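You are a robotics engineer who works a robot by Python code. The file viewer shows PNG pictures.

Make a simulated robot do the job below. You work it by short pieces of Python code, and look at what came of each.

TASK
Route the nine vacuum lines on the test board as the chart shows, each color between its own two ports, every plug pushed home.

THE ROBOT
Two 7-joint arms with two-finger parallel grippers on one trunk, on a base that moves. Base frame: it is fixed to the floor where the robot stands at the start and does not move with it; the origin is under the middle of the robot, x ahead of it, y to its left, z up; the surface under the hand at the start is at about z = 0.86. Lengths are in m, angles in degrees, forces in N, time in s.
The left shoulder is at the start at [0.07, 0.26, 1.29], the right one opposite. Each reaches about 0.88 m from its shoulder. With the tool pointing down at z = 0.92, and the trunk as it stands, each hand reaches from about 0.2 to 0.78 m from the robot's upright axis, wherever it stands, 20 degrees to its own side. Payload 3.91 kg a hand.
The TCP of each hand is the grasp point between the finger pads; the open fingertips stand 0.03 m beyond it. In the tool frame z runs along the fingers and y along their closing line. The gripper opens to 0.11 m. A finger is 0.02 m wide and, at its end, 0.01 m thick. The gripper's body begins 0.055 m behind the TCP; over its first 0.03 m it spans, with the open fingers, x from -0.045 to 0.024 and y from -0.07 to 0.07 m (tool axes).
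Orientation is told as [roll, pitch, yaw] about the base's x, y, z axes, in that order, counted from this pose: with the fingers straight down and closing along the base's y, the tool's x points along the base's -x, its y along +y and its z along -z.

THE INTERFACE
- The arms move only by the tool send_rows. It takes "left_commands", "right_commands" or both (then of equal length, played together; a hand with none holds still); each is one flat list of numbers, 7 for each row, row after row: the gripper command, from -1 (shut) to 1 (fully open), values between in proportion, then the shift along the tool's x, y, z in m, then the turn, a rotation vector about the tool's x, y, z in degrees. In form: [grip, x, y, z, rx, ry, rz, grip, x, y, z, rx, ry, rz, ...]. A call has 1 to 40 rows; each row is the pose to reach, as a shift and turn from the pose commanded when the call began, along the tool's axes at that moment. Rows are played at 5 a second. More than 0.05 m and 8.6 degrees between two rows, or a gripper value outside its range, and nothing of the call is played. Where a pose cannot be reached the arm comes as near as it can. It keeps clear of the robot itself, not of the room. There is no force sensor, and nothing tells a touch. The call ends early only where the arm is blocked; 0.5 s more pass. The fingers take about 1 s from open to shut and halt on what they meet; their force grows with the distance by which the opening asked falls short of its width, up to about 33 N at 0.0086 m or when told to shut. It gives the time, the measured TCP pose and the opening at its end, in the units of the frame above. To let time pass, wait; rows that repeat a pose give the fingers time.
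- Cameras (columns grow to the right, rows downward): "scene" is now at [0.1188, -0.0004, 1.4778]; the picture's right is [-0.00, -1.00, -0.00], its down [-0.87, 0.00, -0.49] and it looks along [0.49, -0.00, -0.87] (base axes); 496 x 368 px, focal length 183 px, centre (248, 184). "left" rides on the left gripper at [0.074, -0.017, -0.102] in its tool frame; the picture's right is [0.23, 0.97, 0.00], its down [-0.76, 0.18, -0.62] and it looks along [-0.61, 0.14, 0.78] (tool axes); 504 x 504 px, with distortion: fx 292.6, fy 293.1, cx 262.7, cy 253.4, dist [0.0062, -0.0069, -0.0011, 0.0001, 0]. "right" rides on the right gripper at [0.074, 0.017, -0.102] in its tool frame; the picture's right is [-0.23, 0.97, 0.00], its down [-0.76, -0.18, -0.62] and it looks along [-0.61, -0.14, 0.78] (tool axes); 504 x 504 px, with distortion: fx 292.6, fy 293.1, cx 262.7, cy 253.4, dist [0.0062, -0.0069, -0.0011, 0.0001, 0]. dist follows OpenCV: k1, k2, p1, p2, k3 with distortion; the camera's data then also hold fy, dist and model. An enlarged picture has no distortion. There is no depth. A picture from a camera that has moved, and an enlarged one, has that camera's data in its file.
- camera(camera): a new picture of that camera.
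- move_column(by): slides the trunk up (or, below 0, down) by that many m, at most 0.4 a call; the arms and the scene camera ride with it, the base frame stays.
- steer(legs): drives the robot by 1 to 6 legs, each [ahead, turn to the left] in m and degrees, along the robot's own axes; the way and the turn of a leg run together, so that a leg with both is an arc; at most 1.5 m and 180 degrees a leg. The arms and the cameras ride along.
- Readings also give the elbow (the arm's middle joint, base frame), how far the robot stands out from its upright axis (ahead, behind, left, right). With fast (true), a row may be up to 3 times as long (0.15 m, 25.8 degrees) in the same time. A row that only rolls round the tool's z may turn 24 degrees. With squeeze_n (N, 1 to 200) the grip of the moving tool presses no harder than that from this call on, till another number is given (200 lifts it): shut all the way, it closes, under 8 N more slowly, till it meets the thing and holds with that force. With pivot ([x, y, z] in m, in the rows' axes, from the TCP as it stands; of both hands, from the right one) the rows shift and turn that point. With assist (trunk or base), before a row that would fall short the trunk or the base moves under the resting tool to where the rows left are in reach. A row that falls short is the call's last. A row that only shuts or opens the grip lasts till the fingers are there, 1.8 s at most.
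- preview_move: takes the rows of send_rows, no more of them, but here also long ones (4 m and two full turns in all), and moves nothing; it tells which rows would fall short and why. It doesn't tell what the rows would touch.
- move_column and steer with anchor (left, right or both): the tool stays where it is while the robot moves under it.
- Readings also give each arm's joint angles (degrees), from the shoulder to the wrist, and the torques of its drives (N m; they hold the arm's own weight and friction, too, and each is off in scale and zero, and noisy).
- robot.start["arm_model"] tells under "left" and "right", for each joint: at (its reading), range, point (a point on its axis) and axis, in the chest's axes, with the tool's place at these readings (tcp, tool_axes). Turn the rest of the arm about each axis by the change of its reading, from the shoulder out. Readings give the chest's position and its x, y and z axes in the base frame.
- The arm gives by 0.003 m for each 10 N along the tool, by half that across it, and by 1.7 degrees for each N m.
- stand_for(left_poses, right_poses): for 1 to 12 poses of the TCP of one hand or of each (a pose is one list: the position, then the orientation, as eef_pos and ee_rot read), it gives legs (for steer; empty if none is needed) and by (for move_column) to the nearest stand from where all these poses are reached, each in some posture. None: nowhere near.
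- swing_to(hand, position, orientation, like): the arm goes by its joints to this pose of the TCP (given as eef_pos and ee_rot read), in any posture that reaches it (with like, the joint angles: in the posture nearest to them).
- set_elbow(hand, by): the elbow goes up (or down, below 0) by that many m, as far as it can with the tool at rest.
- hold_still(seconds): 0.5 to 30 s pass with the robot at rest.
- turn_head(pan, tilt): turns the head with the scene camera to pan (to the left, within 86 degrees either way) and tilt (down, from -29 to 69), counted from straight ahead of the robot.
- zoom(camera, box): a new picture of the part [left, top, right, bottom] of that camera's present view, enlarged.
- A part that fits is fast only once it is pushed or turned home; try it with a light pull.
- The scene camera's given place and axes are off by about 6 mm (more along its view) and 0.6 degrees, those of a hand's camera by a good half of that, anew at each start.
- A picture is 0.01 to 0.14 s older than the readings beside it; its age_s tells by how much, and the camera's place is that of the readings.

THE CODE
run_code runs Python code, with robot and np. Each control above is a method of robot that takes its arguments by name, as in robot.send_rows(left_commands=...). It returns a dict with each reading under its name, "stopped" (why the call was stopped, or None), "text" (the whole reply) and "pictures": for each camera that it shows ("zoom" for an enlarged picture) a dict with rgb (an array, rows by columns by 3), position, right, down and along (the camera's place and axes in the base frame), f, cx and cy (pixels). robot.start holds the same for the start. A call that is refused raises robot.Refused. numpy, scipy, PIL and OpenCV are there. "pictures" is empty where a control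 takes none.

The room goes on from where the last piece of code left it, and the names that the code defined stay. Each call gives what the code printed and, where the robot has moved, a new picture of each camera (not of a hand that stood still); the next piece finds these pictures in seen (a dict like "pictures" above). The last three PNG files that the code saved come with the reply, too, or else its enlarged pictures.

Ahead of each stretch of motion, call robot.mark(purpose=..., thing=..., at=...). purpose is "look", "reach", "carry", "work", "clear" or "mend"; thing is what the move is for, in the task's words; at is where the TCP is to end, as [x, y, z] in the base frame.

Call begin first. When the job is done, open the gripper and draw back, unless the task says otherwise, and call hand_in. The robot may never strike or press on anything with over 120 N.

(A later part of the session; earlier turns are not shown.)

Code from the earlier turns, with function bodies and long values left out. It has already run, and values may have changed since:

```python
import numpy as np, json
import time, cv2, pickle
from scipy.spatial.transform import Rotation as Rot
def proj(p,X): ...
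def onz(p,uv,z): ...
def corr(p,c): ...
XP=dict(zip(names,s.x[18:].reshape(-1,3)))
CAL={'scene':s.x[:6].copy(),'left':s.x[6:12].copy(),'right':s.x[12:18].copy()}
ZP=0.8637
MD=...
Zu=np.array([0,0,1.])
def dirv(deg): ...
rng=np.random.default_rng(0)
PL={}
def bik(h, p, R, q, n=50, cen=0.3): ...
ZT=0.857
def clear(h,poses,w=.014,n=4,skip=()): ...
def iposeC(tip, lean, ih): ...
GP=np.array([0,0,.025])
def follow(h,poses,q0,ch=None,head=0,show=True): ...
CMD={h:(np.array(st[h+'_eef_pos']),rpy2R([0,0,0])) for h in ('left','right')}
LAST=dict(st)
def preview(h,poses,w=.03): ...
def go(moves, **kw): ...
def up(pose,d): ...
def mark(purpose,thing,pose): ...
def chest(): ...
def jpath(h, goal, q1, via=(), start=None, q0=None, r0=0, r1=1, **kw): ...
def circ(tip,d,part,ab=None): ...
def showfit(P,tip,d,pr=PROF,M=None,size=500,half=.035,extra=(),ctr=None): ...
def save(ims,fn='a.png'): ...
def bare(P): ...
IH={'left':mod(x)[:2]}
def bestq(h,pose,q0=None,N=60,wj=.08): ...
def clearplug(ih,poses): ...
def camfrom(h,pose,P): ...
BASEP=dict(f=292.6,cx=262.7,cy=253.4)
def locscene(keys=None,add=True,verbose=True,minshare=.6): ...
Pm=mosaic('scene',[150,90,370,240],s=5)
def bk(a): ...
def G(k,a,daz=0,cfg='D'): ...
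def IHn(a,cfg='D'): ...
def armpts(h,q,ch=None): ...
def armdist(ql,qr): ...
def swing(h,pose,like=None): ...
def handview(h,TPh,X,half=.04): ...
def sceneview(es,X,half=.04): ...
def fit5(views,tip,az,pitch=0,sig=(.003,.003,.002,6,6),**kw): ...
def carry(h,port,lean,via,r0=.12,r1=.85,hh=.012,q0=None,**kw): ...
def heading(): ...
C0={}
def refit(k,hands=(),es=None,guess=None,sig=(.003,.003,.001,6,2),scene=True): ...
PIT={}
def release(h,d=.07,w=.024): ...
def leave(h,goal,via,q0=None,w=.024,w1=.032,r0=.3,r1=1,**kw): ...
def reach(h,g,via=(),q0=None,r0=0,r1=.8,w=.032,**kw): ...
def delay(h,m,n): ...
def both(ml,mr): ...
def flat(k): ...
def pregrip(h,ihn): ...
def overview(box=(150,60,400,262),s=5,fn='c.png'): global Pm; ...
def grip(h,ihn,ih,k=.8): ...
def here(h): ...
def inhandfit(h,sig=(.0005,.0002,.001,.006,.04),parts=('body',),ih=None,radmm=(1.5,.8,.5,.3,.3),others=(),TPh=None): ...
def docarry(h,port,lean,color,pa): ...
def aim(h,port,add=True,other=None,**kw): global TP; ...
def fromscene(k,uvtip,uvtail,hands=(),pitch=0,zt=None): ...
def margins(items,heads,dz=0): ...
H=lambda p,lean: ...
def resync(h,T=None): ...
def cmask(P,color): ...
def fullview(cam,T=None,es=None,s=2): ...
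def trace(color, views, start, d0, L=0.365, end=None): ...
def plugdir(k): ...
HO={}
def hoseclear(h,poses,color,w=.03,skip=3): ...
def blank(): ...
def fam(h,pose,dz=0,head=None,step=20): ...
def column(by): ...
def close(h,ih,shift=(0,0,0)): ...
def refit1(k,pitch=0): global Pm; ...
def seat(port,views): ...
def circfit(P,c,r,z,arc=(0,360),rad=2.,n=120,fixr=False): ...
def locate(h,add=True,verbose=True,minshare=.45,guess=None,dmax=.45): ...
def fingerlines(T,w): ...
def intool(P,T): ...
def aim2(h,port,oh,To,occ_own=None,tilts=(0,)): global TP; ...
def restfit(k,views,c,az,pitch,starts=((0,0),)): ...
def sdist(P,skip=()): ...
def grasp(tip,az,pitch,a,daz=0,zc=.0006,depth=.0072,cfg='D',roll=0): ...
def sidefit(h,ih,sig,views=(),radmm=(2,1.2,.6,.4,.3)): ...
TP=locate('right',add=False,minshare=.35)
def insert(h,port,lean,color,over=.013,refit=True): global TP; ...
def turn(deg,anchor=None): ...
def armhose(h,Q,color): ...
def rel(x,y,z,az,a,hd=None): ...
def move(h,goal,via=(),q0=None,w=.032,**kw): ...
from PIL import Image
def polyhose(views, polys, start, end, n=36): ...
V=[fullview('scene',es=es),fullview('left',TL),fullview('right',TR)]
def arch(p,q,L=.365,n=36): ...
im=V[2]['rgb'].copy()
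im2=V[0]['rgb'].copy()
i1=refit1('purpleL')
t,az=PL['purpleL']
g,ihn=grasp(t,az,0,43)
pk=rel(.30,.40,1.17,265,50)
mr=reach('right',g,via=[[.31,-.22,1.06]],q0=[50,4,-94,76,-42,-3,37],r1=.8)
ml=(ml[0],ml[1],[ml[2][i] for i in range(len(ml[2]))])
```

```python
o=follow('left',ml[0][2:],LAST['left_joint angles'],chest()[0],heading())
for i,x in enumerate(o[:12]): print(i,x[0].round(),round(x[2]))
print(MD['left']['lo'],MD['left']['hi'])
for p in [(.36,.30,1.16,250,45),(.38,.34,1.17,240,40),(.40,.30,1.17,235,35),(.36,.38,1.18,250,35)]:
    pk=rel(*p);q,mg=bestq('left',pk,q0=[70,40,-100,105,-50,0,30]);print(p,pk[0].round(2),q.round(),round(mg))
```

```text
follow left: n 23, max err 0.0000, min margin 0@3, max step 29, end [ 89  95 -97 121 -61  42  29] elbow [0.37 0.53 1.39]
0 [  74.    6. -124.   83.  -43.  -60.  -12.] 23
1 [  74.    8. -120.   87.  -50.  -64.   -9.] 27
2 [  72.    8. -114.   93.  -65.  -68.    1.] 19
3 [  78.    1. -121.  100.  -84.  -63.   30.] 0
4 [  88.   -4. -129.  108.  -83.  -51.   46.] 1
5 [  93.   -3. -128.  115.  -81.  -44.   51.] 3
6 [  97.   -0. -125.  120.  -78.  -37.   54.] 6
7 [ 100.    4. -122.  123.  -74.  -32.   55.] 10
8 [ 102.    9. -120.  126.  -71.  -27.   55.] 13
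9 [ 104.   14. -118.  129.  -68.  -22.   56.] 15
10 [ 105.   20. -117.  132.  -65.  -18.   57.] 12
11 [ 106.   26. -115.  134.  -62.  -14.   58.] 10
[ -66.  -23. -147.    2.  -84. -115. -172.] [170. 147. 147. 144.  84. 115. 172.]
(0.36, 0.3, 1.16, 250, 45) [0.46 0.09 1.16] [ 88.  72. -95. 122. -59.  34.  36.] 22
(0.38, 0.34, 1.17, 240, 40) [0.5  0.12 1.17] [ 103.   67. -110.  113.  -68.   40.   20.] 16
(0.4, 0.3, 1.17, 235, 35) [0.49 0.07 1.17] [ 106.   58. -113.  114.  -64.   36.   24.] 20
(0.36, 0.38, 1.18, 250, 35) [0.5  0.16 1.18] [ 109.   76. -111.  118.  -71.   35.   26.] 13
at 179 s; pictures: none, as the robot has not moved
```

```python
def tryleave(h,goal,via,q0,**kw):
    n0=up(C0[h],-.0125);q1,mg=bestq(h,goal,q0=q0);f=n0[0]+n0[1]@GP;zz=n0[1][:,2]
    pa=jpath(h,goal,q1,via=[f-.03*zz,f-.07*zz]+list(via),start=n0,**kw)
    o=follow(h,pa,LAST[h+'_joint angles'],chest()[0],heading(),show=False)
    return len(pa),round(min(x[2] for x in o)),int(np.argmin([x[2] for x in o])),round(max(np.abs(np.diff([x[0] for x in o],axis=0)).max(1))),round(max(x[1] for x in o),4),pa
for p in [(.38,.32,1.16,250,45),(.36,.38,1.16,262,45)]:
  pk=rel(*p)
  for via in ([[.49,-.10,1.06]],[[.50,-.11,1.08]],[[.47,-.12,1.05]]):
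    for r0,r1 in ((.05,.7),(.1,.8),(.15,.7),(.15,1)):
        r=tryleave('left',pk,via,[80,65,-95,115,-55,30,35],r0=r0,r1=r1);print(p,via,r0,r1,r[:5],hoseclear('left',r[5][2:],'white',.024))
```

```text
(0.38, 0.32, 1.16, 250, 45) [[0.49, -0.1, 1.06]] 0.05 0.7 (22, 17, 5, 8, np.float64(0.0)) {'finger': 28, 'body': 45, 'cam': 22, 'wrist': 70}
(0.38, 0.32, 1.16, 250, 45) [[0.49, -0.1, 1.06]] 0.1 0.8 (21, 14, 5, 10, np.float64(0.0)) {'finger': 29, 'body': 65, 'cam': 42, 'wrist': 91}
(0.38, 0.32, 1.16, 250, 45) [[0.49, -0.1, 1.06]] 0.15 0.7 (22, 12, 4, 12, np.float64(0.0)) {'finger': 32, 'body': 53, 'cam': 44, 'wrist': 89}
(0.38, 0.32, 1.16, 250, 45) [[0.49, -0.1, 1.06]] 0.15 1 (19, 6, 4, 14, np.float64(0.0)) {'finger': 34, 'body': 81, 'cam': 63, 'wrist': 111}
(0.38, 0.32, 1.16, 250, 45) [[0.5, -0.11, 1.08]] 0.05 0.7 (22, 16, 5, 9, np.float64(0.0)) {'finger': 28, 'body': 45, 'cam': 24, 'wrist': 72}
(0.38, 0.32, 1.16, 250, 45) [[0.5, -0.11, 1.08]] 0.1 0.8 (21, 13, 4, 11, np.float64(0.0)) {'finger': 30, 'body': 70, 'cam': 46, 'wrist': 94}
(0.38, 0.32, 1.16, 250, 45) [[0.5, -0.11, 1.08]] 0.15 0.7 (23, 13, 4, 12, np.float64(0.0)) {'finger': 32, 'body': 52, 'cam': 41, 'wrist': 86}
(0.38, 0.32, 1.16, 250, 45) [[0.5, -0.11, 1.08]] 0.15 1 (19, 6, 4, 15, np.float64(0.0)) {'finger': 34, 'body': 81, 'cam': 63, 'wrist': 112}
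(0.38, 0.32, 1.16, 250, 45) [[0.47, -0.12, 1.05]] 0.05 0.7 (22, 17, 5, 8, np.float64(0.0)) {'finger': 28, 'body': 60, 'cam': 23, 'wrist': 74}
(0.38, 0.32, 1.16, 250, 45) [[0.47, -0.12, 1.05]] 0.1 0.8 (21, 12, 5, 11, np.float64(0.0)) {'finger': 30, 'body': 71, 'cam': 50, 'wrist': 99}
(0.38, 0.32, 1.16, 250, 45) [[0.47, -0.12, 1.05]] 0.15 0.7 (23, 11, 4, 12, np.float64(0.0)) {'finger': 31, 'body': 66, 'cam': 53, 'wrist': 102}
(0.38, 0.32, 1.16, 250, 45) [[0.47, -0.12, 1.05]] 0.15 1 (19, 4, 4, 15, np.float64(0.0)) {'finger': 34, 'body': 81, 'cam': 63, 'wrist': 112}
(0.36, 0.38, 1.16, 262, 45) [[0.49, -0.1, 1.06]] 0.05 0.7 (24, 12, 5, 11, np.float64(0.0)) {'finger': 28, 'body': 60, 'cam': 40, 'wrist': 89}
(0.36, 0.38, 1.16, 262, 45) [[0.49, -0.1, 1.06]] 0.1 0.8 (23, 8, 4, 14, np.float64(0.0)) {'finger': 30, 'body': 73, 'cam': 54, 'wrist': 103}
(0.36, 0.38, 1.16, 262, 45) [[0.49, -0.1, 1.06]] 0.15 0.7 (24, 7, 4, 14, np.float64(0.0)) {'finger': 33, 'body': 67, 'cam': 60, 'wrist': 107}
(0.36, 0.38, 1.16, 262, 45) [[0.49, -0.1, 1.06]] 0.15 1 (21, 3, 4, 15, np.float64(0.0)) {'finger': 34, 'body': 81, 'cam': 64, 'wrist': 113}
(0.36, 0.38, 1.16, 262, 45) [[0.5, -0.11, 1.08]] 0.05 0.7 (24, 13, 5, 10, np.float64(0.0)) {'finger': 28, 'body': 56, 'cam': 35, 'wrist': 84}
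(0.36, 0.38, 1.16, 262, 45) [[0.5, -0.11, 1.08]] 0.1 0.8 (23, 9, 4, 13, np.float64(0.0)) {'finger': 30, 'body': 73, 'cam': 54, 'wrist': 102}
(0.36, 0.38, 1.16, 262, 45) [[0.5, -0.11, 1.08]] 0.15 0.7 (24, 9, 4, 14, np.float64(0.0)) {'finger': 33, 'body': 66, 'cam': 55, 'wrist': 101}
(0.36, 0.38, 1.16, 262, 45) [[0.5, -0.11, 1.08]] 0.15 1 (21, 2, 3, 16, np.float64(0.0)) {'finger': 35, 'body': 83, 'cam': 66, 'wrist': 114}
(0.36, 0.38, 1.16, 262, 45) [[0.47, -0.12, 1.05]] 0.05 0.7 (24, 15, 5, 9, np.float64(0.0)) {'finger': 28, 'body': 61, 'cam': 31, 'wrist': 82}
(0.36, 0.38, 1.16, 262, 45) [[0.47, -0.12, 1.05]] 0.1 0.8 (23, 9, 4, 13, np.float64(0.0)) {'finger': 30, 'body': 72, 'cam': 53, 'wrist': 102}
(0.36, 0.38, 1.16, 262, 45) [[0.47, -0.12, 1.05]] 0.15 0.7 (25, 7, 4, 14, np.float64(0.0)) {'finger': 32, 'body': 78, 'cam': 62, 'wrist': 110}
(0.36, 0.38, 1.16, 262, 45) [[0.47, -0.12, 1.05]] 0.15 1 (21, 2, 4, 16, np.float64(0.0)) {'finger': 34, 'body': 82, 'cam': 65, 'wrist': 113}
at 179 s; pictures: none, as the robot has not moved
```

```python
pk=rel(.37,.35,1.16,255,45)
ml=leave('left',pk,[[.49,-.10,1.06]],q0=[80,65,-95,115,-55,30,35],r0=.07,r1=.72)
print([ (c,hoseclear('left',ml[0][4:],c,.032),armhose('left',ml[2],c)) for c in ('white','yellow')])
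mr=reach('right',g,via=[[.31,-.22,1.06]],q0=[50,4,-94,76,-42,-3,37],r1=.8)
for n in (6,8): both(ml,delay('right',mr,n))
ip=iposeC(XP['c1']+[0,0,.007],125,ihn);q1,mg=bestq('right',ip,q0=[52,-9,-76,56,-24,-85,-62]);s0=g[0]+g[1]@GP;f=ip[0]+ip[1]@GP
pc=jpath('right',ip,q1,via=[s0+[0,-.005,.05],[.44,-.13,1.0],[.51,-.225,1.01],f+[0,0,.025]+.012*dirv(135)],start=g,q0=mr[2][-1],r0=.12,r1=.75)
o=follow('right',pc,mr[2][-1],chest()[0],heading())
print(min(armdist(ml[2][-1],x[0]) for x in o),clear('right',pc[2:]),clearplug(ihn,pc),hoseclear('right',pc,'teal',.014),hoseclear('right',pc,'white',.014),armhose('right',[x[0] for x in o],'teal'))
```

```text
leave left 24 margin 26 [ 102.   76. -112.  116.  -58.   38.   31.] every row is in reach
  follow left: n 24, max err 0.0000, min margin 10@6, max step 12, end [ 89  77 -96 116 -63  37  30] elbow [0.46 0.46 1.39]
  finger-plug_sen 21mm@0, finger-sen 30mm@0, finger-can 33mm@0, finger-man 43mm@0
[('white', {'finger': 30, 'body': 56, 'cam': 35, 'wrist': 85}, 86), ('yellow', {'finger': 99, 'body': 102, 'cam': 58, 'wrist': 114}, 125)]
reach right 19 margin 26 [ 51.   3. -94.  76. -42.  -4.  37.] right hand would fall short: row 14, 15, 16, 17, 18, 19 (row 14: the arm would meet the other arm; short by 0.033 m and 1.0 degrees; another posture of the arm reaches the last pose; with assist the robot looks for a place from which the rows are in reach)
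  follow right: n 19, max err 0.0000, min margin 19@5, max step 7, end [ 51   3 -95  76 -41  -3  38] elbow [ 0.2  -0.39  1.16]
  finger-res 51mm@15, finger-table 51mm@15, finger-board 56mm@15, body-purge 65mm@15 | finger-table 1mm@0, body-purge 29mm@0, finger-board 34mm@0, cam-table 38mm@0
arms apart 0.122 @ 18
arms apart 0.171 @ 18
  follow right: n 21, max err 0.0389, min margin 0@15, max step 16, end [  69  -19 -100   42  -70  -59   -5] elbow [ 0.29 -0.28  1.27]
0.15428546499422865 finger-plug_c2 16mm@18, finger-can 22mm@18, finger-table 51mm@0, finger-res 59mm@0 [6, 26, 50, 66, 66, 67, 70, 75, 78, 75, 74, 74, 75, 75, 76, 74, 55, 39, 30, 13, 6] {'finger': 32, 'body': 3, 'cam': 19, 'wrist': 43} {'finger': 43, 'body': 12, 'cam': 95, 'wrist': 51} 69
at 179 s; pictures: scene
```

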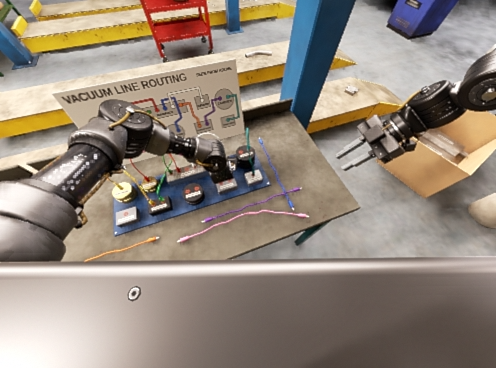

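```python
res=[]
for lean in (125,129):
  ip=iposeC(XP['c1']+[0,0,.007],lean,ihn);q1,mg=bestq('right',ip,q0=[52,-9,-76,56,-24,-85,-62]);f=ip[0]+ip[1]@GP
  for vi,via in enumerate(([[.44,-.13,1.0],[.52,-.225,1.01],f+[0,0,.025]+.010*dirv(135)],[[.45,-.14,1.0],[.535,-.235,1.02],f+[0,0,.03]+.006*dirv(135)],[[.46,-.15,1.02],[.54,-.245,1.05],f+[0,0,.04]+.004*dirv(135)])):
    for r0,r1 in ((.12,.85),(.12,.93),(.25,.9),(.3,.96)):
      pc=jpath('right',ip,q1,via=[s0+[0,-.005,.05]]+via,start=g,q0=mr[2][-1],r0=r0,r1=r1)
      o=follow('right',pc,mr[2][-1],chest()[0],heading(),show=False)
      print(lean,vi,r0,r1,len(pc),round(min(x[2] for x in o)),round(max(x[1] for x in o),3),o[-1][0].round(),hoseclear('right',pc,'teal',.014),hoseclear('right',pc,'white',.014)['body'])
```

```text
125 0 0.12 0.85 20 0 0.0 [  70.  -21. -105.   41.  -71.  -54.   -1.] {'finger': 32, 'body': 3, 'cam': 19, 'wrist': 43} 12
125 0 0.12 0.93 20 2 0.0 [  69.  -20. -101.   42.  -70.  -57.   -3.] {'finger': 31, 'body': 1, 'cam': 19, 'wrist': 43} 12
125 0 0.25 0.9 21 2 0.0 [  69.  -19. -101.   42.  -70.  -58.   -4.] {'finger': 31, 'body': 2, 'cam': 19, 'wrist': 43} 12
125 0 0.3 0.96 22 4 0.0 [ 67. -18. -96.  43. -69. -62.  -8.] {'finger': 23, 'body': 1, 'cam': 19, 'wrist': 43} 12
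125 1 0.12 0.85 20 1 0.0 [  70.  -20. -104.   41.  -71.  -54.   -1.] {'finger': 32, 'body': 1, 'cam': 19, 'wrist': 43} 12
125 1 0.12 0.93 20 2 0.0 [  69.  -19. -101.   42.  -70.  -58.   -4.] {'finger': 30, 'body': 1, 'cam': 19, 'wrist': 43} 12
125 1 0.25 0.9 21 2 0.0 [  69.  -19. -100.   42.  -70.  -58.   -4.] {'finger': 30, 'body': 1, 'cam': 19, 'wrist': 43} 12
125 1 0.3 0.96 22 4 0.0 [ 67. -18. -96.  43. -69. -62.  -8.] {'finger': 22, 'body': 0, 'cam': 19, 'wrist': 43} 12
125 2 0.12 0.85 21 0 0.0 [  71.  -21. -106.   41.  -71.  -52.    0.] {'finger': 27, 'body': 1, 'cam': 19, 'wrist': 43} 12
125 2 0.12 0.93 20 1 0.0 [  70.  -20. -104.   41.  -70.  -55.   -2.] {'finger': 22, 'body': 0, 'cam': 19, 'wrist': 43} 12
125 2 0.25 0.9 22 1 0.0 [  70.  -20. -103.   41.  -70.  -55.   -2.] {'finger': 23, 'body': 1, 'cam': 19, 'wrist': 43} 12
125 2 0.3 0.96 22 3 0.0 [ 68. -19. -99.  42. -70. -59.  -5.] {'finger': 16, 'body': 1, 'cam': 19, 'wrist': 43} 12
129 0 0.12 0.85 20 3 0.0 [  71.  -18. -105.   48.  -70.  -54.   -2.] {'finger': 31, 'body': -2, 'cam': 17, 'wrist': 37} 17
129 0 0.12 0.93 20 5 0.0 [  70.  -17. -102.   48.  -69.  -57.   -4.] {'finger': 27, 'body': 0, 'cam': 17, 'wrist': 37} 17
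129 0 0.25 0.9 21 4 0.0 [  70.  -17. -102.   48.  -69.  -58.   -5.] {'finger': 28, 'body': -2, 'cam': 17, 'wrist': 37} 17
129 0 0.3 0.96 22 7 0.0 [ 68. -15. -97.  49. -68. -62.  -9.] {'finger': 20, 'body': -1, 'cam': 17, 'wrist': 37} 17
129 1 0.12 0.85 20 3 0.0 [  71.  -17. -105.   48.  -70.  -55.   -2.] {'finger': 31, 'body': 0, 'cam': 17, 'wrist': 37} 17
129 1 0.12 0.93 20 5 0.0 [  70.  -17. -102.   48.  -69.  -58.   -5.] {'finger': 27, 'body': 0, 'cam': 17, 'wrist': 37} 17
129 1 0.25 0.9 21 5 0.0 [  69.  -16. -101.   48.  -69.  -58.   -5.] {'finger': 28, 'body': 0, 'cam': 17, 'wrist': 37} 17
129 1 0.3 0.96 22 7 0.0 [ 68. -15. -97.  49. -68. -62.  -9.] {'finger': 19, 'body': -1, 'cam': 17, 'wrist': 37} 17
129 2 0.12 0.85 21 3 0.0 [  72.  -18. -107.   48.  -70.  -53.   -0.] {'finger': 26, 'body': 0, 'cam': 17, 'wrist': 37} 17
129 2 0.12 0.93 20 4 0.0 [  71.  -17. -104.   48.  -70.  -55.   -2.] {'finger': 20, 'body': 0, 'cam': 17, 'wrist': 37} 17
129 2 0.25 0.9 22 4 0.0 [  70.  -17. -104.   48.  -70.  -56.   -3.] {'finger': 20, 'body': 0, 'cam': 17, 'wrist': 37} 17
129 2 0.3 0.96 22 6 0.0 [  69.  -16. -100.   48.  -69.  -59.   -6.] {'finger': 14, 'body': -1, 'cam': 17, 'wrist': 37} 17
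at 179 s; pictures: none, as the robot has not moved
```

```python
def mgat(h,pose,hd,dz=0,N=50):
    ch=chest()[0]+[0,0,dz];Rb=Rot.from_euler('z',hd,degrees=True).as_matrix()
    qs=MD[h]['lo']+(MD[h]['hi']-MD[h]['lo'])*rng.uniform(.08,.92,(N,7));qs[0]=[55,15,-90,90,-40,-20,0]
    q,e,mg,P=bik(h,np.tile(Rb.T@(pose[0]-ch),(N,1)),np.tile(Rb.T@pose[1],(N,1,1)),qs,n=60,cen=.1)
    sc=np.where((e<1e-3)&(P[:,3,2]+ch[2]>1.0)&(q[:,2]<0),mg,-1);return int(round(sc.max()))
ih43=grasp(t,az,0,43)[1]
def G(x,y,az_,pt=0,a=43): return grasp(np.array([x,y,ZP if pt==0 else .863]),az_,pt,a)[0]
T=[('pL grasp R','right',G(.392,-.014,81)),('c1 R 125','right',iposeC(XP['c1'],125,ih43)),('c1 R 125 pre','right',iposeC(XP['c1']+[-.04,.06,.05],125,ih43)),
('pR 200 L','left',G(.27,-.38,200,-18,24)),('pR 215 L','left',G(.29,-.42,215,-18,24)),('pR 235 L','left',G(.32,-.46,235,-18,24)),('p2 L 185','left',iposeC(XP['p2'],185,ih43)),('p2 R 171','right',iposeC(XP['p2'],171,ih43)),('p2 R 200','right',iposeC(XP['p2'],200,ih43)),('c1 L 135','left',iposeC(XP['c1'],135,ih43)),
('oR L','left',G(.415,.153,260)),('m5 L','left',iposeC(XP['m5'],171,ih43)),('oL R','right',G(.36,.095,140,-18,24)),('p1 R','right',iposeC(XP['p1'],165,ih43)),
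('bF R','right',G(.672,-.449,-11)),('bF L','left',G(.672,-.449,-11)),('m3 R','right',iposeC(XP['m3'],171,ih43)),('bN L','left',G(.36,-.26,220,-18,24)),('r2 L','left',iposeC(XP['r2'],171,ih43)),
('pkL R','right',G(.37,.09,72)),('r1 R','right',iposeC(XP['r1'],171,ih43)),('heat R','right',iposeC(XP['heat'],190,ih43)),('pkR L','left',G(.21,-.42,252)),('heat L','left',iposeC(XP['heat'],171,ih43)),('r1 L','left',iposeC(XP['r1'],171,ih43))]
HD=(-28.6,-20,-12,-4,4)
print(HD)
for n,h,p in T: print(n.ljust(14),[mgat(h,p,hd) for hd in HD])
```

```text
(-28.6, -20, -12, -4, 4)
pL grasp R     [26, 36, 45, 45, 40]
c1 R 125       [15, 21, 14, 11, 7]
c1 R 125 pre   [11, 5, 2, 3, 2]
pR 200 L       [-1, -1, -1, -1, -1]
pR 215 L       [-1, -1, -1, -1, -1]
pR 235 L       [-1, -1, -1, -1, -1]
p2 L 185       [8, 13, 14, 6, -1]
p2 R 171       [32, 40, 37, 30, 26]
p2 R 200       [41, 42, 36, 30, 25]
c1 L 135       [40, 29, 18, 7, -1]
oR L           [40, 43, 47, 48, 45]
m5 L           [33, 39, 32, 22, 13]
oL R           [-1, -1, 2, 14, 24]
p1 R           [24, 32, 28, 23, 19]
bF R           [-1, 39, 51, 64, 67]
bF L           [-1, -1, -1, -1, -1]
m3 R           [-1, 11, 20, 30, 37]
bN L           [30, 18, 6, -1, -1]
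r2 L           [18, 22, 26, 32, 27]
pkL R          [19, 26, 34, 41, 40]
r1 R           [7, 14, 22, 24, 19]
heat R         [-1, -1, -1, -1, 5]
pkR L          [17, 9, 0, -1, -1]
heat L         [23, 25, 29, 33, 39]
r1 L           [20, 24, 28, 34, 32]
at 179 s; pictures: none, as the robot has not moved
```

```python
HD=(-48,-38,-28.6,-20,-10,0)
T2=T+[('pRflat L','left',G(.322,-.462,259)),('c1 L 125','left',iposeC(XP['c1'],125,ih43)),('pL115 R','right',G(.40,-.02,115,-18,24)),('p2 L 200','left',iposeC(XP['p2'],200,ih43)),('m3 L','left',iposeC(XP['m3'],171,ih43)),('bNflat L','left',G(.254,-.367,170)),('bNflat R','right',G(.254,-.367,170))]
print(HD)
for n,h,p in T2: print(n.ljust(14),' | '.join(' '.join('%3d'%mgat(h,p,hd,dz,N=30) for hd in HD) for dz in (0,-.05,-.10)))
```

```text
(-48, -38, -28.6, -20, -10, 0)
pL grasp R       2  15  26  36  47  42 |   5  17  28  38  41  34 |   6  18  29  36  34  26
c1 R 125        -1   2   9  22  14   9 |  -1   2  17  13   6   5 |  -1   4  14   8   4   4
c1 R 125 pre    -1   3  11   5   3   3 |  -1   3   5  -1   4   4 |  -1   4  -1  -1   5   6
pR 200 L        29  13  -1  -1  -1  -1 |  29  16   0  -1  -1  -1 |  25  18   3  -1  -1  -1
pR 215 L        28  11  -1  -1  -1  -1 |  30  15  -1  -1  -1  -1 |  31  17   1  -1  -1  -1
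pR 235 L        27  10  -1  -1  -1  -1 |  29  14  -1  -1  -1  -1 |  30  16  -1  -1  -1  -1
p2 L 185        -1   3   8  13  12   2 |  -1   1   2   6  13   3 |   1   2  -1   0   7   4
p2 R 171        14  23  31  39  35  28 |  15  24  33  34  28  22 |  13  22  31  27  22  14
p2 R 200        19  30  41  42  34  28 |  20  31  41  36  28  20 |  20  31  38  30  21  13
c1 L 135        39  49  39  29  16   2 |  34  43  40  29  17   4 |  26  32  36  29  17   4
oR L            39  38  39  42  46  48 |  31  29  32  34  40  36 |  23  21  23  27  32  39
m5 L            25  28  32  36  28  18 |  20  22  25  30  30  18 |  13  11  18  23  28  18
oL R            -1  -1  -1  -1   6  19 |  -1  -1  -1  -1   8  21 |  -1  -1  -1  -1   9  22
p1 R             7  16  25  32  26  21 |   7  17  19  26  20  15 |   8  16  24  20  14   9
bF R            -1  -1  -1  39  53  70 |  -1  -1  28  44  59  62 |  -1   9  33  48  55  54
bF L            -1  -1  -1  -1  -1  -1 |  22  -1  -1  -1  -1  -1 |  26  -1  -1  -1  -1  -1
m3 R            -1  -1  -1  10  23  34 |  -1  -1   2  12  24  32 |  -1  -1   2  12  23  23
bN L            37  34  30  19   2  -1 |  33  34  30  21   6  -1 |  33  33  32  22   8  -1
r2 L            10  14  17  22  27  30 |   7   8  12  15  21  27 |   0   3   6  10  15  20
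pkL R            1  10  19  26  35  42 |   2  11  19  27  36  35 |   1  10  18  26  34  27
r1 R            -1  -1   7  14  22  20 |  -1  -1   7  15  20  11 |  -1  -1   7  14  14   9
heat R          -1  -1  -1  -1  -1   0 |  -1  -1  -1  -1  -1   2 |  -1  -1  -1  -1  -1   3
pkR L           36  26  17   9  -1  -1 |  37  27  18  10   0  -1 |  37  27  18  10   0  -1
heat L          12  21  22  25  30  36 |   1  11  13  17  22  29 |  -1   2   5   9  15  23
r1 L            14  16  19  24  29  35 |   5  10  14  18  23  29 |  -1   3   9  12  17  22
pRflat L        38  26  14   1  -1  -1 |  40  28  17   5  -1  -1 |  41  29  18   7  -1  -1
c1 L 125        39  48  43  31  18   3 |  34  43  44  32  19   5 |  28  38  43  33  20   6
pL115 R         -1  -1   3  16  29  37 |  -1  -1   6  18  29  35 |  -1  -1   8  19  31  26
p2 L 200         1   0   2   8   5  -1 |   1   0  -1   0   7  -1 |   3   1  -1  -1   1  -1
m3 L            27  32  34  39  39  27 |  19  26  28  32  38  28 |  12  19  22  24  29  26
bNflat L        12  -1  -1  -1  -1  -1 |  18   0  -1  -1  -1  -1 |  21   4  -1  -1  -1  -1
bNflat R        -1   0  -1   9  12  19 |   0  -1   5  10  15  17 |  -1  -1   8  10  11  12
at 179 s; pictures: none, as the robot has not moved
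```

```python
pk=rel(.40,.28,1.15,268,40);print(pk[0])
ml=leave('left',pk,[[.50,-.11,1.06]],q0=[80,60,-95,112,-55,25,45],r0=.07,r1=.8)
print([ (c,hoseclear('left',ml[0][4:],c,.032),armhose('left',ml[2],c)) for c in ('white','yellow','red')])
mr=reach('right',g,via=[[.31,-.22,1.06]],q0=[50,4,-94,76,-42,-3,37],r1=.8)
for n in (6,8): both(ml,delay('right',mr,n))
for lean in (155,165):
  ip=iposeC(XP['p2']+[0,0,.007],lean,ihn);q1,mg=bestq('right',ip,q0=[52,20,-85,90,-24,-70,-62]);f=ip[0]+ip[1]@GP
  pc=jpath('right',ip,q1,via=[s0+[0,-.005,.05],[.44,-.13,.99],f+[0,0,.03]+.004*dirv(lean)],start=g,q0=mr[2][-1],r0=.15,r1=.9)
  o=follow('right',pc,mr[2][-1],chest()[0],heading())
  print(min(armdist(ml[2][-1],x[0]) for x in o),clear('right',pc[2:]),clearplug(ihn,pc),hoseclear('right',pc,'teal',.014),hoseclear('right',pc,'white',.014),armhose('right',[x[0] for x in o],'teal'))
```

```text
[0.48518288 0.05475007 1.15      ]
leave left 23 margin 20 [ 83.  71. -89. 124. -54.  19.  55.] every row is in reach
  follow left: n 23, max err 0.0000, min margin 16@7, max step 8, end [ 82  71 -89 124 -54  19  55] elbow [0.49 0.43 1.38]
  finger-plug_sen 17mm@0, finger-sen 25mm@0, finger-can 32mm@0, finger-man 43mm@0
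[('white', {'finger': 29, 'body': 46, 'cam': 31, 'wrist': 78}, 86), ('yellow', {'finger': 131, 'body': 124, 'cam': 78, 'wrist': 134}, 145), ('red', {'finger': 62, 'body': 68, 'cam': 68, 'wrist': 105}, 102)]
reach right 19 margin 26 [ 51.   3. -94.  76. -41.  -4.  38.] right hand would fall short: row 14, 15, 16, 17, 18, 19 (row 14: the arm would meet the other arm; short by 0.033 m and 1.0 degrees; another posture of the arm reaches the last pose; with assist the robot looks for a place from which the rows are in reach)
  follow right: n 19, max err 0.0000, min margin 19@5, max step 7, end [ 51   3 -95  76 -41  -3  38] elbow [ 0.2  -0.39  1.16]
  finger-res 51mm@15, finger-table 51mm@15, finger-board 56mm@15, body-purge 65mm@15 | finger-table 1mm@0, body-purge 29mm@0, finger-board 34mm@0, cam-table 38mm@0
arms apart 0.099 @ 18
arms apart 0.134 @ 23
  follow right: n 20, max err 0.0000, min margin 4@17, max step 11, end [  63   -9 -106   82  -70  -71   -5] elbow [ 0.27 -0.34  1.23]
0.11799749366089685 finger-purge 22mm@17, finger-table 47mm@0, finger-res 59mm@0, finger-board 59mm@17 [6, 26, 46, 58, 65, 65, 66, 67, 70, 72, 69, 64, 60, 56, 52, 47, 40, 31, 13, 7] {'finger': 78, 'body': 74, 'cam': 80, 'wrist': 72} {'finger': 103, 'body': 148, 'cam': 144, 'wrist': 165} 70
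  follow right: n 21, max err 0.0000, min margin 23@19, max step 9, end [  62    1 -106   91  -43  -72  -39] elbow [ 0.24 -0.4   1.21]
0.12117697276585487 finger-purge 22mm@18, finger-table 46mm@0, finger-res 59mm@0, finger-board 59mm@18 [6, 25, 45, 57, 66, 65, 66, 67, 69, 72, 71, 68, 63, 59, 55, 51, 46, 39, 31, 13, 7] {'finger': 74, 'body': 62, 'cam': 72, 'wrist': 72} {'finger': 106, 'body': 156, 'cam': 145, 'wrist': 165} 70
at 179 s; pictures: scene
```

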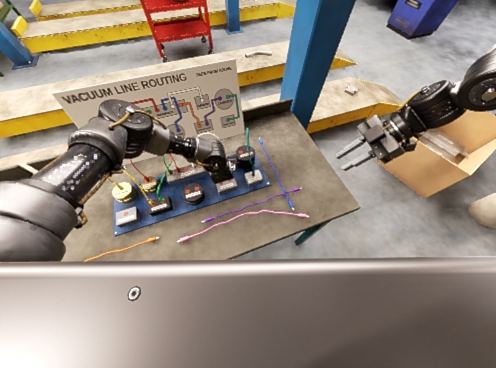

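```python
mrd=delay('right',mr,8)
mark('clear','white line plug in sensor',pk)
go({'left':(ml[0][:8],ml[1][:8])})
mark('reach','purple line left plug',g)
go({'left':(ml[0][8:],ml[1][8:]),'right':mr[:2]})
ih,im=pregrip('right',ihn);print(ihn,ih);save([im])
```

```text
left t 181.5 pos [ 0.5375 -0.1866  0.9836] err mm [-0.8 -0.7 -0.3] deg [ 0.12  0.29 -0.24] open 0.0237 q [  73   15 -101   93  -67  -46   12] chest z 1.3992 stopped None
left t 185.7 pos [0.4857 0.0545 1.1497] err mm [ 0.5 -0.3 -0.3] deg [ 0.5   0.06 -0.2 ] open 0.0318 q [ 66  69 -67 124 -64  18  54] chest z 1.3992 stopped None
right t 185.7 pos [ 0.3864 -0.0558  0.8898] err mm [0.9 0.8 0.2] deg [0.02 0.14 0.05] open 0.0321 q [  59    2 -110   77  -29    2   48] chest z 1.3992 stopped None
inhand change axial,y,e2 [ 0.15 -0.72 -0.36] tilt [-0.32 -0.58] sd [0.25 0.04 0.08] [0.09 0.15]
(array([-1.59875040e-02, -4.02792356e-17,  4.58449211e-02]), array([-7.31353702e-01,  6.45587843e-18,  6.81998360e-01])) (array([-0.0156594 , -0.00087122,  0.04641088]), array([-0.72440074, -0.00560779,  0.68935631]))
at 186 s; pictures: scene, right, left, a.png
```

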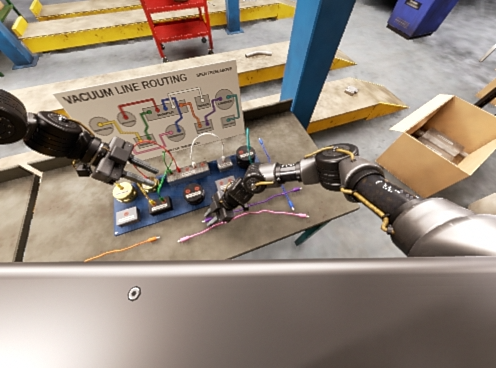

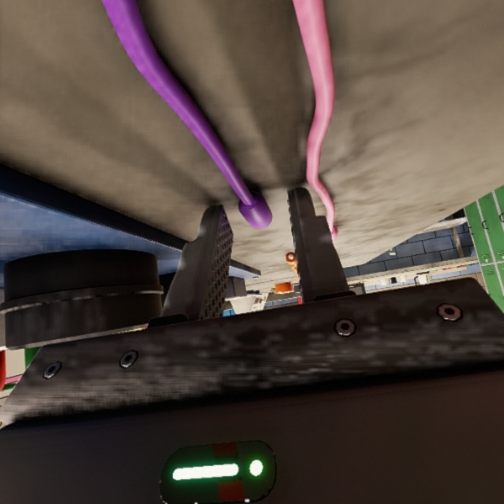

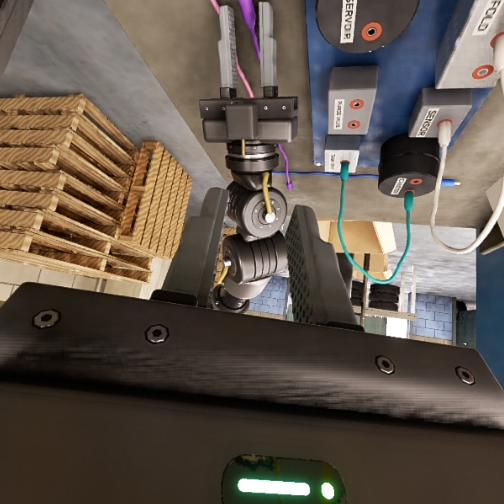

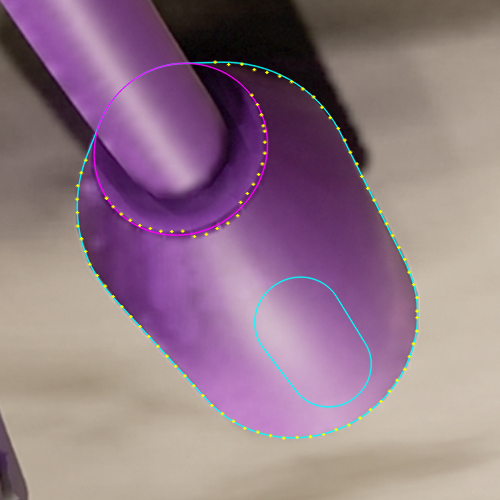

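```python
im=grip('right',ihn,ih);save([im]);print(IH['right'])
s0=here('right');print(s0)
pa=carry('right','p2',167,[s0+[0,-.005,.05],[.44,-.13,.99]],r0=.15,r1=.9,hh=.007,q0=[58,5,-100,90,-35,-72,-45])
print(preview('right',pa+[up(pa[-1],-.032)],0),hoseclear('right',pa,'teal',.014))
```

```text
shift mm [ 0.6  0.  -0.3]
right t 186.4 pos [ 0.3863 -0.0566  0.8892] err mm [ 0.2 -0.1 -0.1] deg [0.02 0.14 0.05] open 0.0118 q [  59    1 -110   77  -29    2   48] chest z 1.3992 stopped None
inhand change axial,y,e2 [0.02 0.06 0.01] tilt [-0.11 -0.31] sd [0.23 0.04 0.07] [0.15 0.12]
(array([-1.56574330e-02,  9.96377967e-06,  4.63216424e-02]), array([-0.72066187, -0.00190427,  0.6932841 ]))
[ 0.38876677 -0.03969817  0.87103623]
carry 21 margin 29 [ 55.   6. -99.  93. -26. -73. -65.] every row is in reach
  follow right: n 21, max err 0.0000, min margin 24@18, max step 9, end [  63    2 -106   92  -40  -70  -42] elbow [ 0.24 -0.4   1.22]
 hand finger-purge 22mm@18, finger-table 46mm@0, finger-res 58mm@0, finger-board 59mm@0
 plug [5, 24, 45, 58, 65, 65, 66, 67, 70, 72, 70, 66, 62, 58, 54, 50, 45, 39, 31, 13, 7]
 home finger-purge 3mm@0, finger-board 40mm@0, finger-table 49mm@0, finger-tank 55mm@0
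every row is in reach {'finger': 73, 'body': 58, 'cam': 70, 'wrist': 72}
at 186 s; pictures: scene, right, a.png
```

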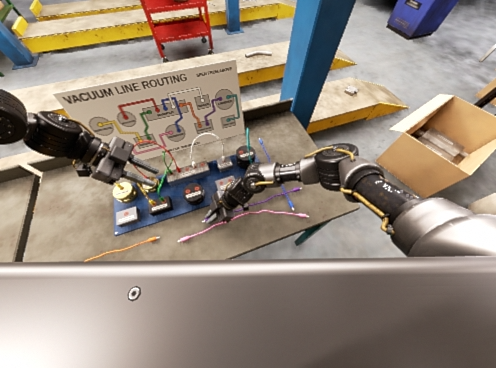

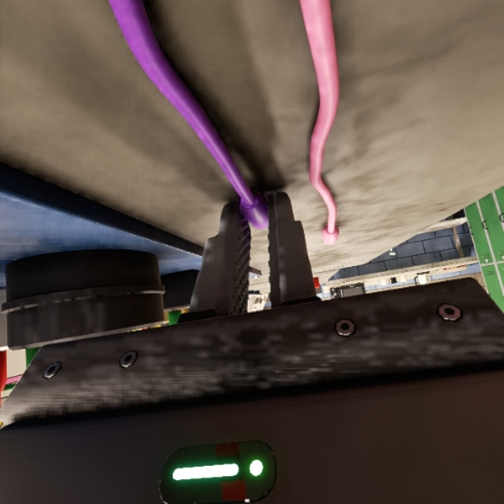

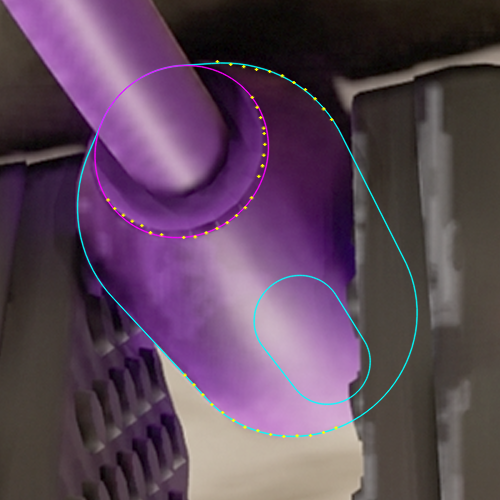

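```python
docarry('right','p2',167,'purple',pa)
aim('right','p2',other='left')
```

```text
right t 191.7 pos [ 0.4679 -0.1858  0.9569] err mm [ 0.  -0.6  0.2] deg [ 0.11 -0.02 -0.3 ] open 0.0118 q [  75   -8 -124   91  -50  -61  -12] chest z 1.3996 stopped None
locate right true-cmd mm [-1.19 -0.03 -0.01] deg [ 0.08 -0.11 -0.37] m3(1.00,0.4) m4(0.68,0.1) m5(1.00,0.5) sen(0.68,0.3) r1(0.82,0.3) r2(1.00,0.3) p1(0.56,0.3) tank(0.67,0.4)
inhand change axial,y,e2 [-0.01 -0.1  -0.17] tilt [0.   0.91] sd [0.15 0.04 0.05] [0.13 0.13]
tip-port mm [-1.37  0.05  7.04] axis tilt deg [-0.77  0.29]
at 192 s; pictures: scene, right, a.png
```

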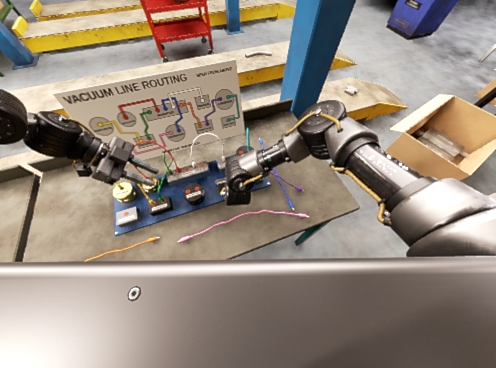

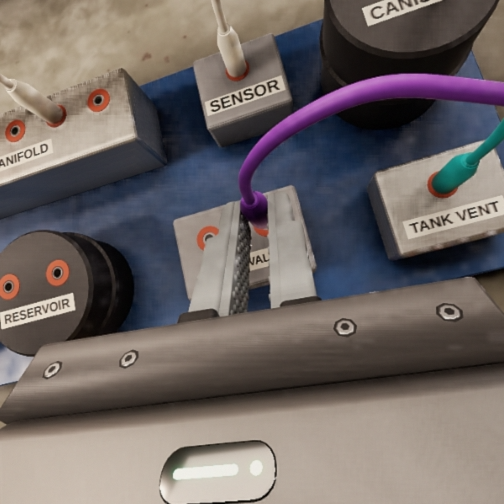

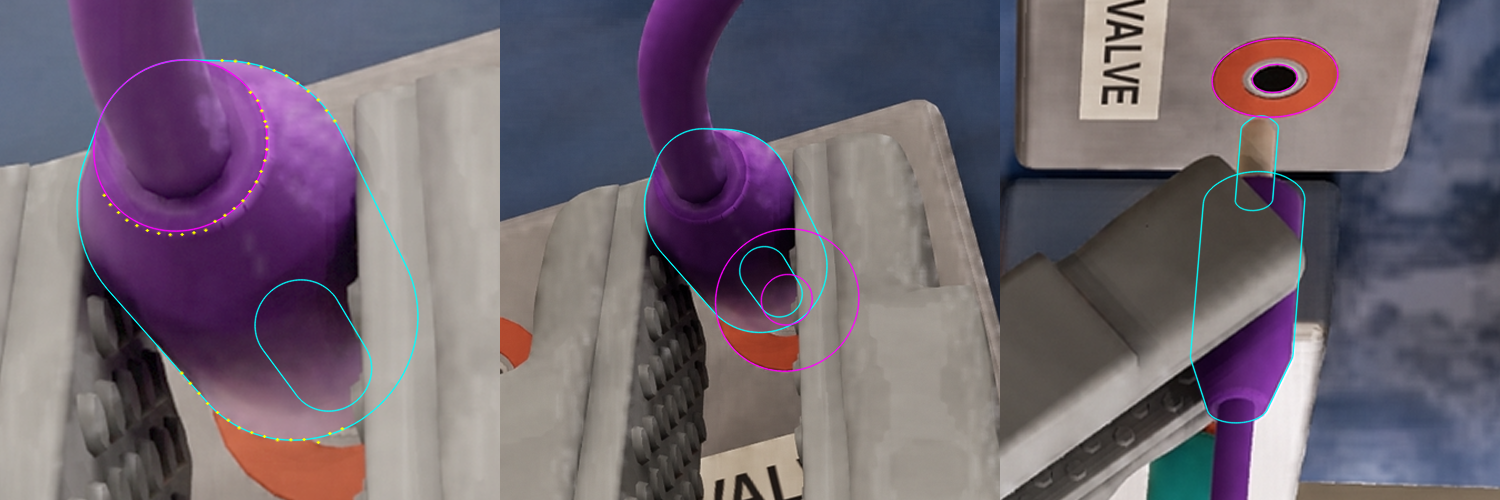

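```python
print(preview('right',[up(CMD['right'],-.015),up(CMD['right'],-.032)],0))
ok=insert('right','p2',167,'purple');print(ok)
def sideshot(h,oh,port):
    To=locate(oh,add=False,verbose=False,dmax=.75)
    t_,d_=TP[0]+TP[1]@IH[h][0],TP[1]@IH[h][1]
    save([showfit(handview(oh,To,XP[port]+[0,0,.02]),t_,d_,extra=[circ(XP[port],Zu,[(0,.00845)])])])
sideshot('right','left','p2');overview((150,90,400,266),4)
```

```text
every row is in reach
right t 193.4 pos [ 0.4679 -0.1854  0.9359] err mm [-0.7 -0.2 11.8] deg [-0.32 -1.75 -0.51] open 0.0118 q [  72   -8 -127   88  -39  -64  -21] chest z 1.4017 stopped None
tip-port mm [  0.58   0.   -12.54] axis tilt deg [ 1.76 -0.43]
force [-0.4 -0.7 23.3]
right t 194.5 pos [ 0.4688 -0.1856  0.9384] err mm [ 0.2 -0.4 -1.9] deg [0.37 0.36 0.1 ] open 0.0118 q [  72   -7 -124   89  -42  -62  -21] chest z 1.3991 stopped None
locate right true-cmd mm [-0.57 -0.3  -2.24] deg [-0.09 -0.05 -0.08] m4(0.69,0.2) m5(1.00,0.4) sen(0.68,0.2) r2(1.00,0.6) p1(0.83,0.4) tank(0.67,0.4)
inhand change axial,y,e2 [-0.   -0.05  0.01] tilt [-0.07  0.19] sd [0.15 0.03 0.05] [0.12 0.11]
tip-port mm [  0.26   0.13 -11.41] axis tilt deg [-0.59  0.31]
force [-1.   0.5 -4.9]
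True
at 194 s; pictures: scene, right, a.png, c.png
```

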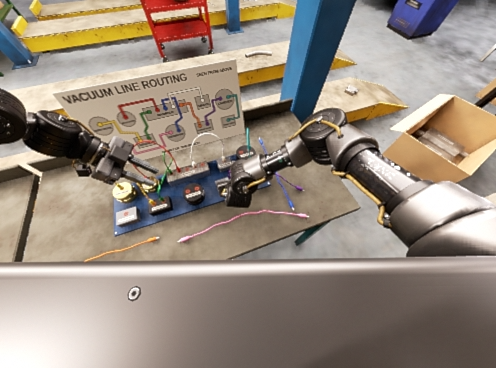

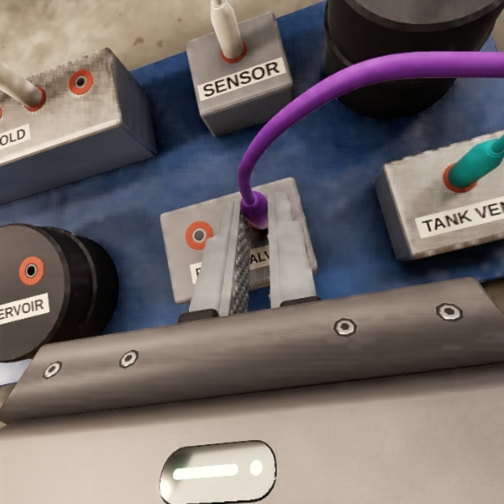

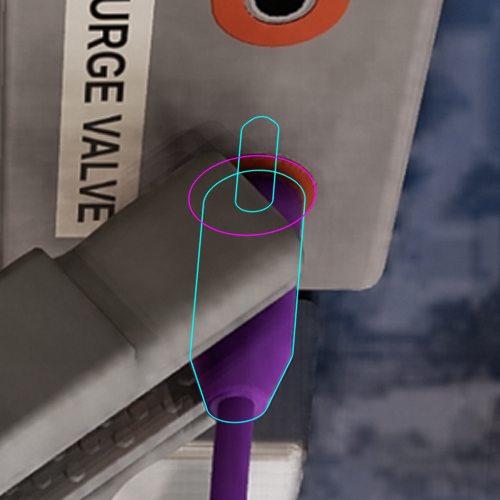

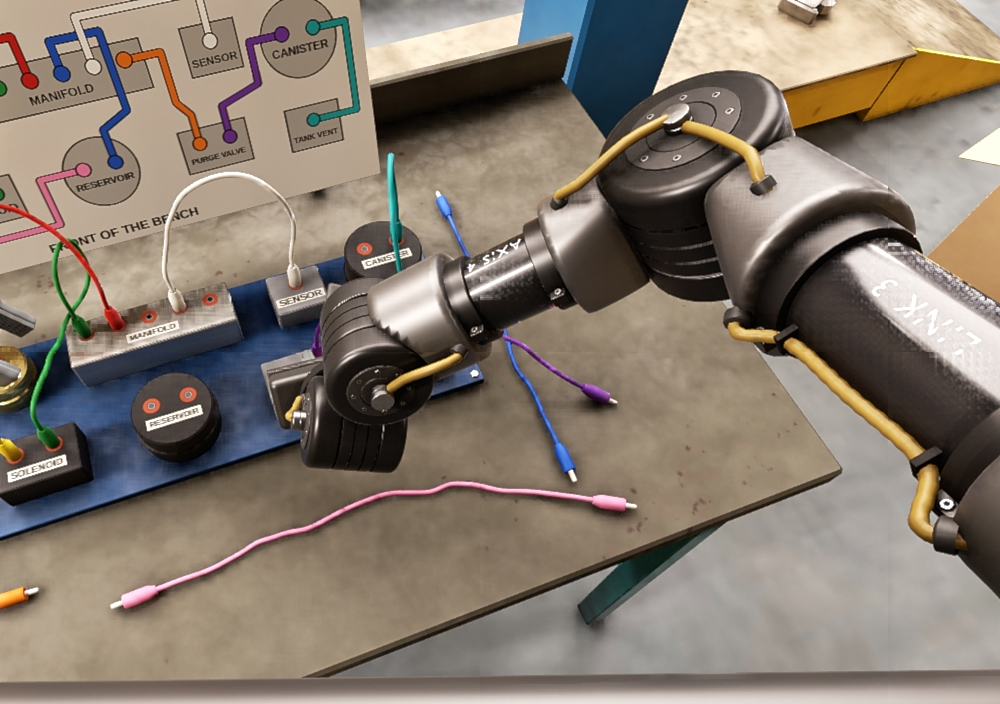

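```python
ims=fromscene('purpleR',(616,403),(583,387),pitch=-15);save(ims)
t,az=PL['purpleR'];pt=PIT['purpleR']
for a in (26,30):
  g,ihn=grasp(t,az,pt,a)
  for dz in (0,-.05): print(a,dz,[(hd,mgat('left',g,hd,dz)) for hd in (-28.6,-34,-38,-42,-46,-50)])
for lean in (125,135,145,155):
  ip=iposeC(XP['c1'],lean,ihn);print(lean,[(hd,mgat('left',ip,hd,0)) for hd in (-38,-42,-46,-50)])
```

```text
plug tip [ 0.3081 -0.4631  0.8621] az -133.8 pitch -23.1 sd [4.0000e-04 4.0000e-04 1.6685e+00 2.0664e+00]
26 0 [(-28.6, -1), (-34, -1), (-38, 6), (-42, 14), (-46, 21), (-50, 28)]
26 -0.05 [(-28.6, -1), (-34, 3), (-38, 11), (-42, 18), (-46, 24), (-50, 30)]
30 0 [(-28.6, -1), (-34, 0), (-38, 9), (-42, 17), (-46, 24), (-50, 30)]
30 -0.05 [(-28.6, -1), (-34, 6), (-38, 13), (-42, 20), (-46, 27), (-50, 33)]
125 [(-38, 46), (-42, 45), (-46, 44), (-50, 41)]
135 [(-38, 39), (-42, 40), (-46, 39), (-50, 38)]
145 [(-38, 38), (-42, 35), (-46, 34), (-50, 33)]
155 [(-38, 33), (-42, 30), (-46, 27), (-50, 26)]
at 194 s; pictures: a.png
```

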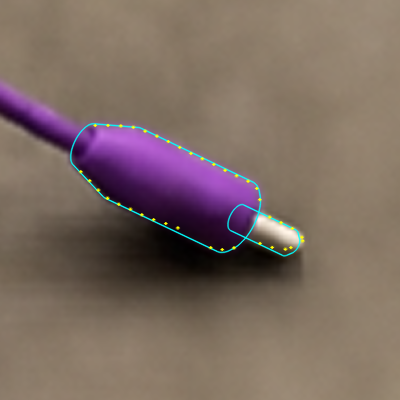

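```python
es=locscene(add=False,verbose=False);Pc=corr(corr(Pm,es),CAL['scene'])
print([onz(Pc,u,ZT).round(3) for u in ((305,677),(840,470),(570,82))],onz(Pc,(590,620),0).round(3))
print({k:v for k,v in LAST.items() if k not in('pictures','text') and ('stand' in k or 'robot' in k or 'chest' in k)})
r=robot.camera(camera='scene');Image.fromarray(r['pictures']['scene']['rgb']).resize((992,736)).save('b.png')
Image.fromarray(robot.camera(camera='left')['pictures']['left']['rgb']).save('d.png')
```

```text
[array([ 0.22 , -0.038,  0.86 ]), array([ 0.129, -0.624,  0.86 ]), array([ 0.767, -0.735,  0.86 ])] [ 0.168 -0.582  0.   ]
{'robot x, y, heading': [-0.0005, 0.0028, -28.6], 'stands out': [0.532, 0.284, 0.679, 0.323], 'chest position': [0.0016, 0.0002, 1.3991], 'chest axes': [[0.8786, -0.4775, -0.0009], [0.4775, 0.8786, -0.0005], [0.001, 0.0001, 1.0]]}
at 194 s; pictures: b.png, d.png
```

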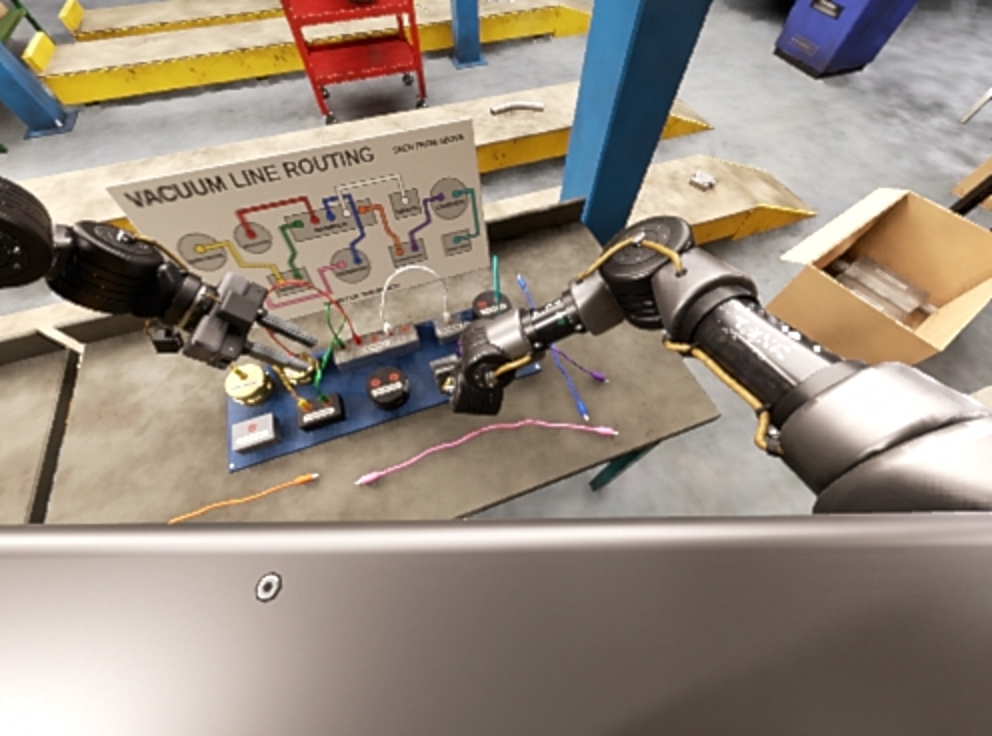

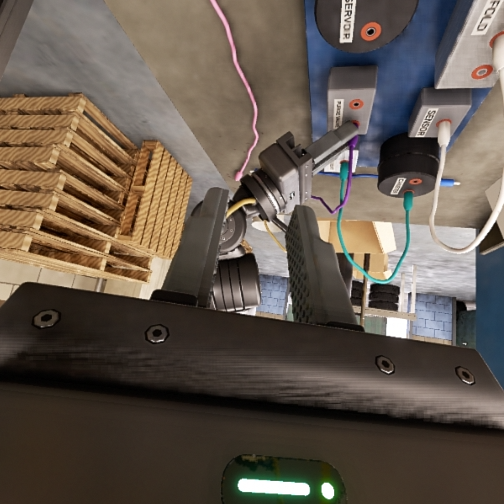

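```python
TL=locate('left',add=False,verbose=False,dmax=.75)
Pl=corr(camfrom('left',TL,BASEP),CAL['left'])
print([onz(Pl,u,0).round(2) for u in ((80,95),(2,102),(165,142))])
pk=rel(.42,-.33,1.17,80,45);print(pk[0],rel(.42,-.33,1.17,80,45,hd=-46)[0])
for via in ([[.36,-.22,1.08]],[[.37,-.25,1.10]]):
  for r0,r1 in ((.07,.8),(.15,.9),(.2,1)):
    r=tryleave('right',pk,via,[80,60,-95,112,-55,25,45],r0=r0,r1=r1);print(via,r0,r1,r[:5],hoseclear('right',r[5][2:],'teal',.024))
V=[fullview('scene',es=es),fullview('left',TL),fullview('right',TP)]
d=dirv(az)*np.cos(np.radians(pt))+Zu*np.sin(np.radians(pt))
HO['purple']=trace('purple',V[:2],XP['p2']+[0,0,.034],Zu,end=t-.046*d);print(HO['purple'][::3].round(3))
```

```text
[array([-1.27, -0.85,  0.  ]), array([-1.97, -0.78,  0.  ]), array([-1.03, -1.37,  0.  ])]
[ 0.2114429  -0.49050168  1.17      ] [ 0.05437438 -0.53135998  1.17      ]
[[0.36, -0.22, 1.08]] 0.07 0.8 (26, 4, 4, 13, np.float64(0.0)) {'finger': 81, 'body': 82, 'cam': 83, 'wrist': 128}
[[0.36, -0.22, 1.08]] 0.15 0.9 (25, 0, 3, 21, np.float64(0.0)) {'finger': 85, 'body': 93, 'cam': 102, 'wrist': 144}
[[0.36, -0.22, 1.08]] 0.2 1 (24, 0, 8, 54, np.float64(0.469)) {'finger': 86, 'body': 97, 'cam': 109, 'wrist': 150}
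[[0.37, -0.25, 1.1]] 0.07 0.8 (26, 5, 4, 13, np.float64(0.0)) {'finger': 81, 'body': 82, 'cam': 83, 'wrist': 127}
[[0.37, -0.25, 1.1]] 0.15 0.9 (25, 0, 3, 23, np.float64(0.0)) {'finger': 85, 'body': 94, 'cam': 102, 'wrist': 144}
[[0.37, -0.25, 1.1]] 0.2 1 (24, 0, 8, 47, np.float64(0.4691)) {'finger': 86, 'body': 97, 'cam': 109, 'wrist': 149}
trace purple cost 162.3
[[ 0.49  -0.19   0.94 ]
 [ 0.491 -0.194  0.97 ]
 [ 0.488 -0.216  0.989]
 [ 0.482 -0.245  0.992]
 [ 0.473 -0.273  0.989]
 [ 0.462 -0.3    0.984]
 [ 0.449 -0.327  0.978]
 [ 0.437 -0.346  0.959]
 [ 0.421 -0.361  0.939]
 [ 0.402 -0.379  0.925]
 [ 0.381 -0.396  0.911]
 [ 0.364 -0.412  0.893]
 [ 0.341 -0.429  0.883]]
at 194 s; pictures: 1649_zoom.png, 1650_zoom.png, 1651_zoom.png
```

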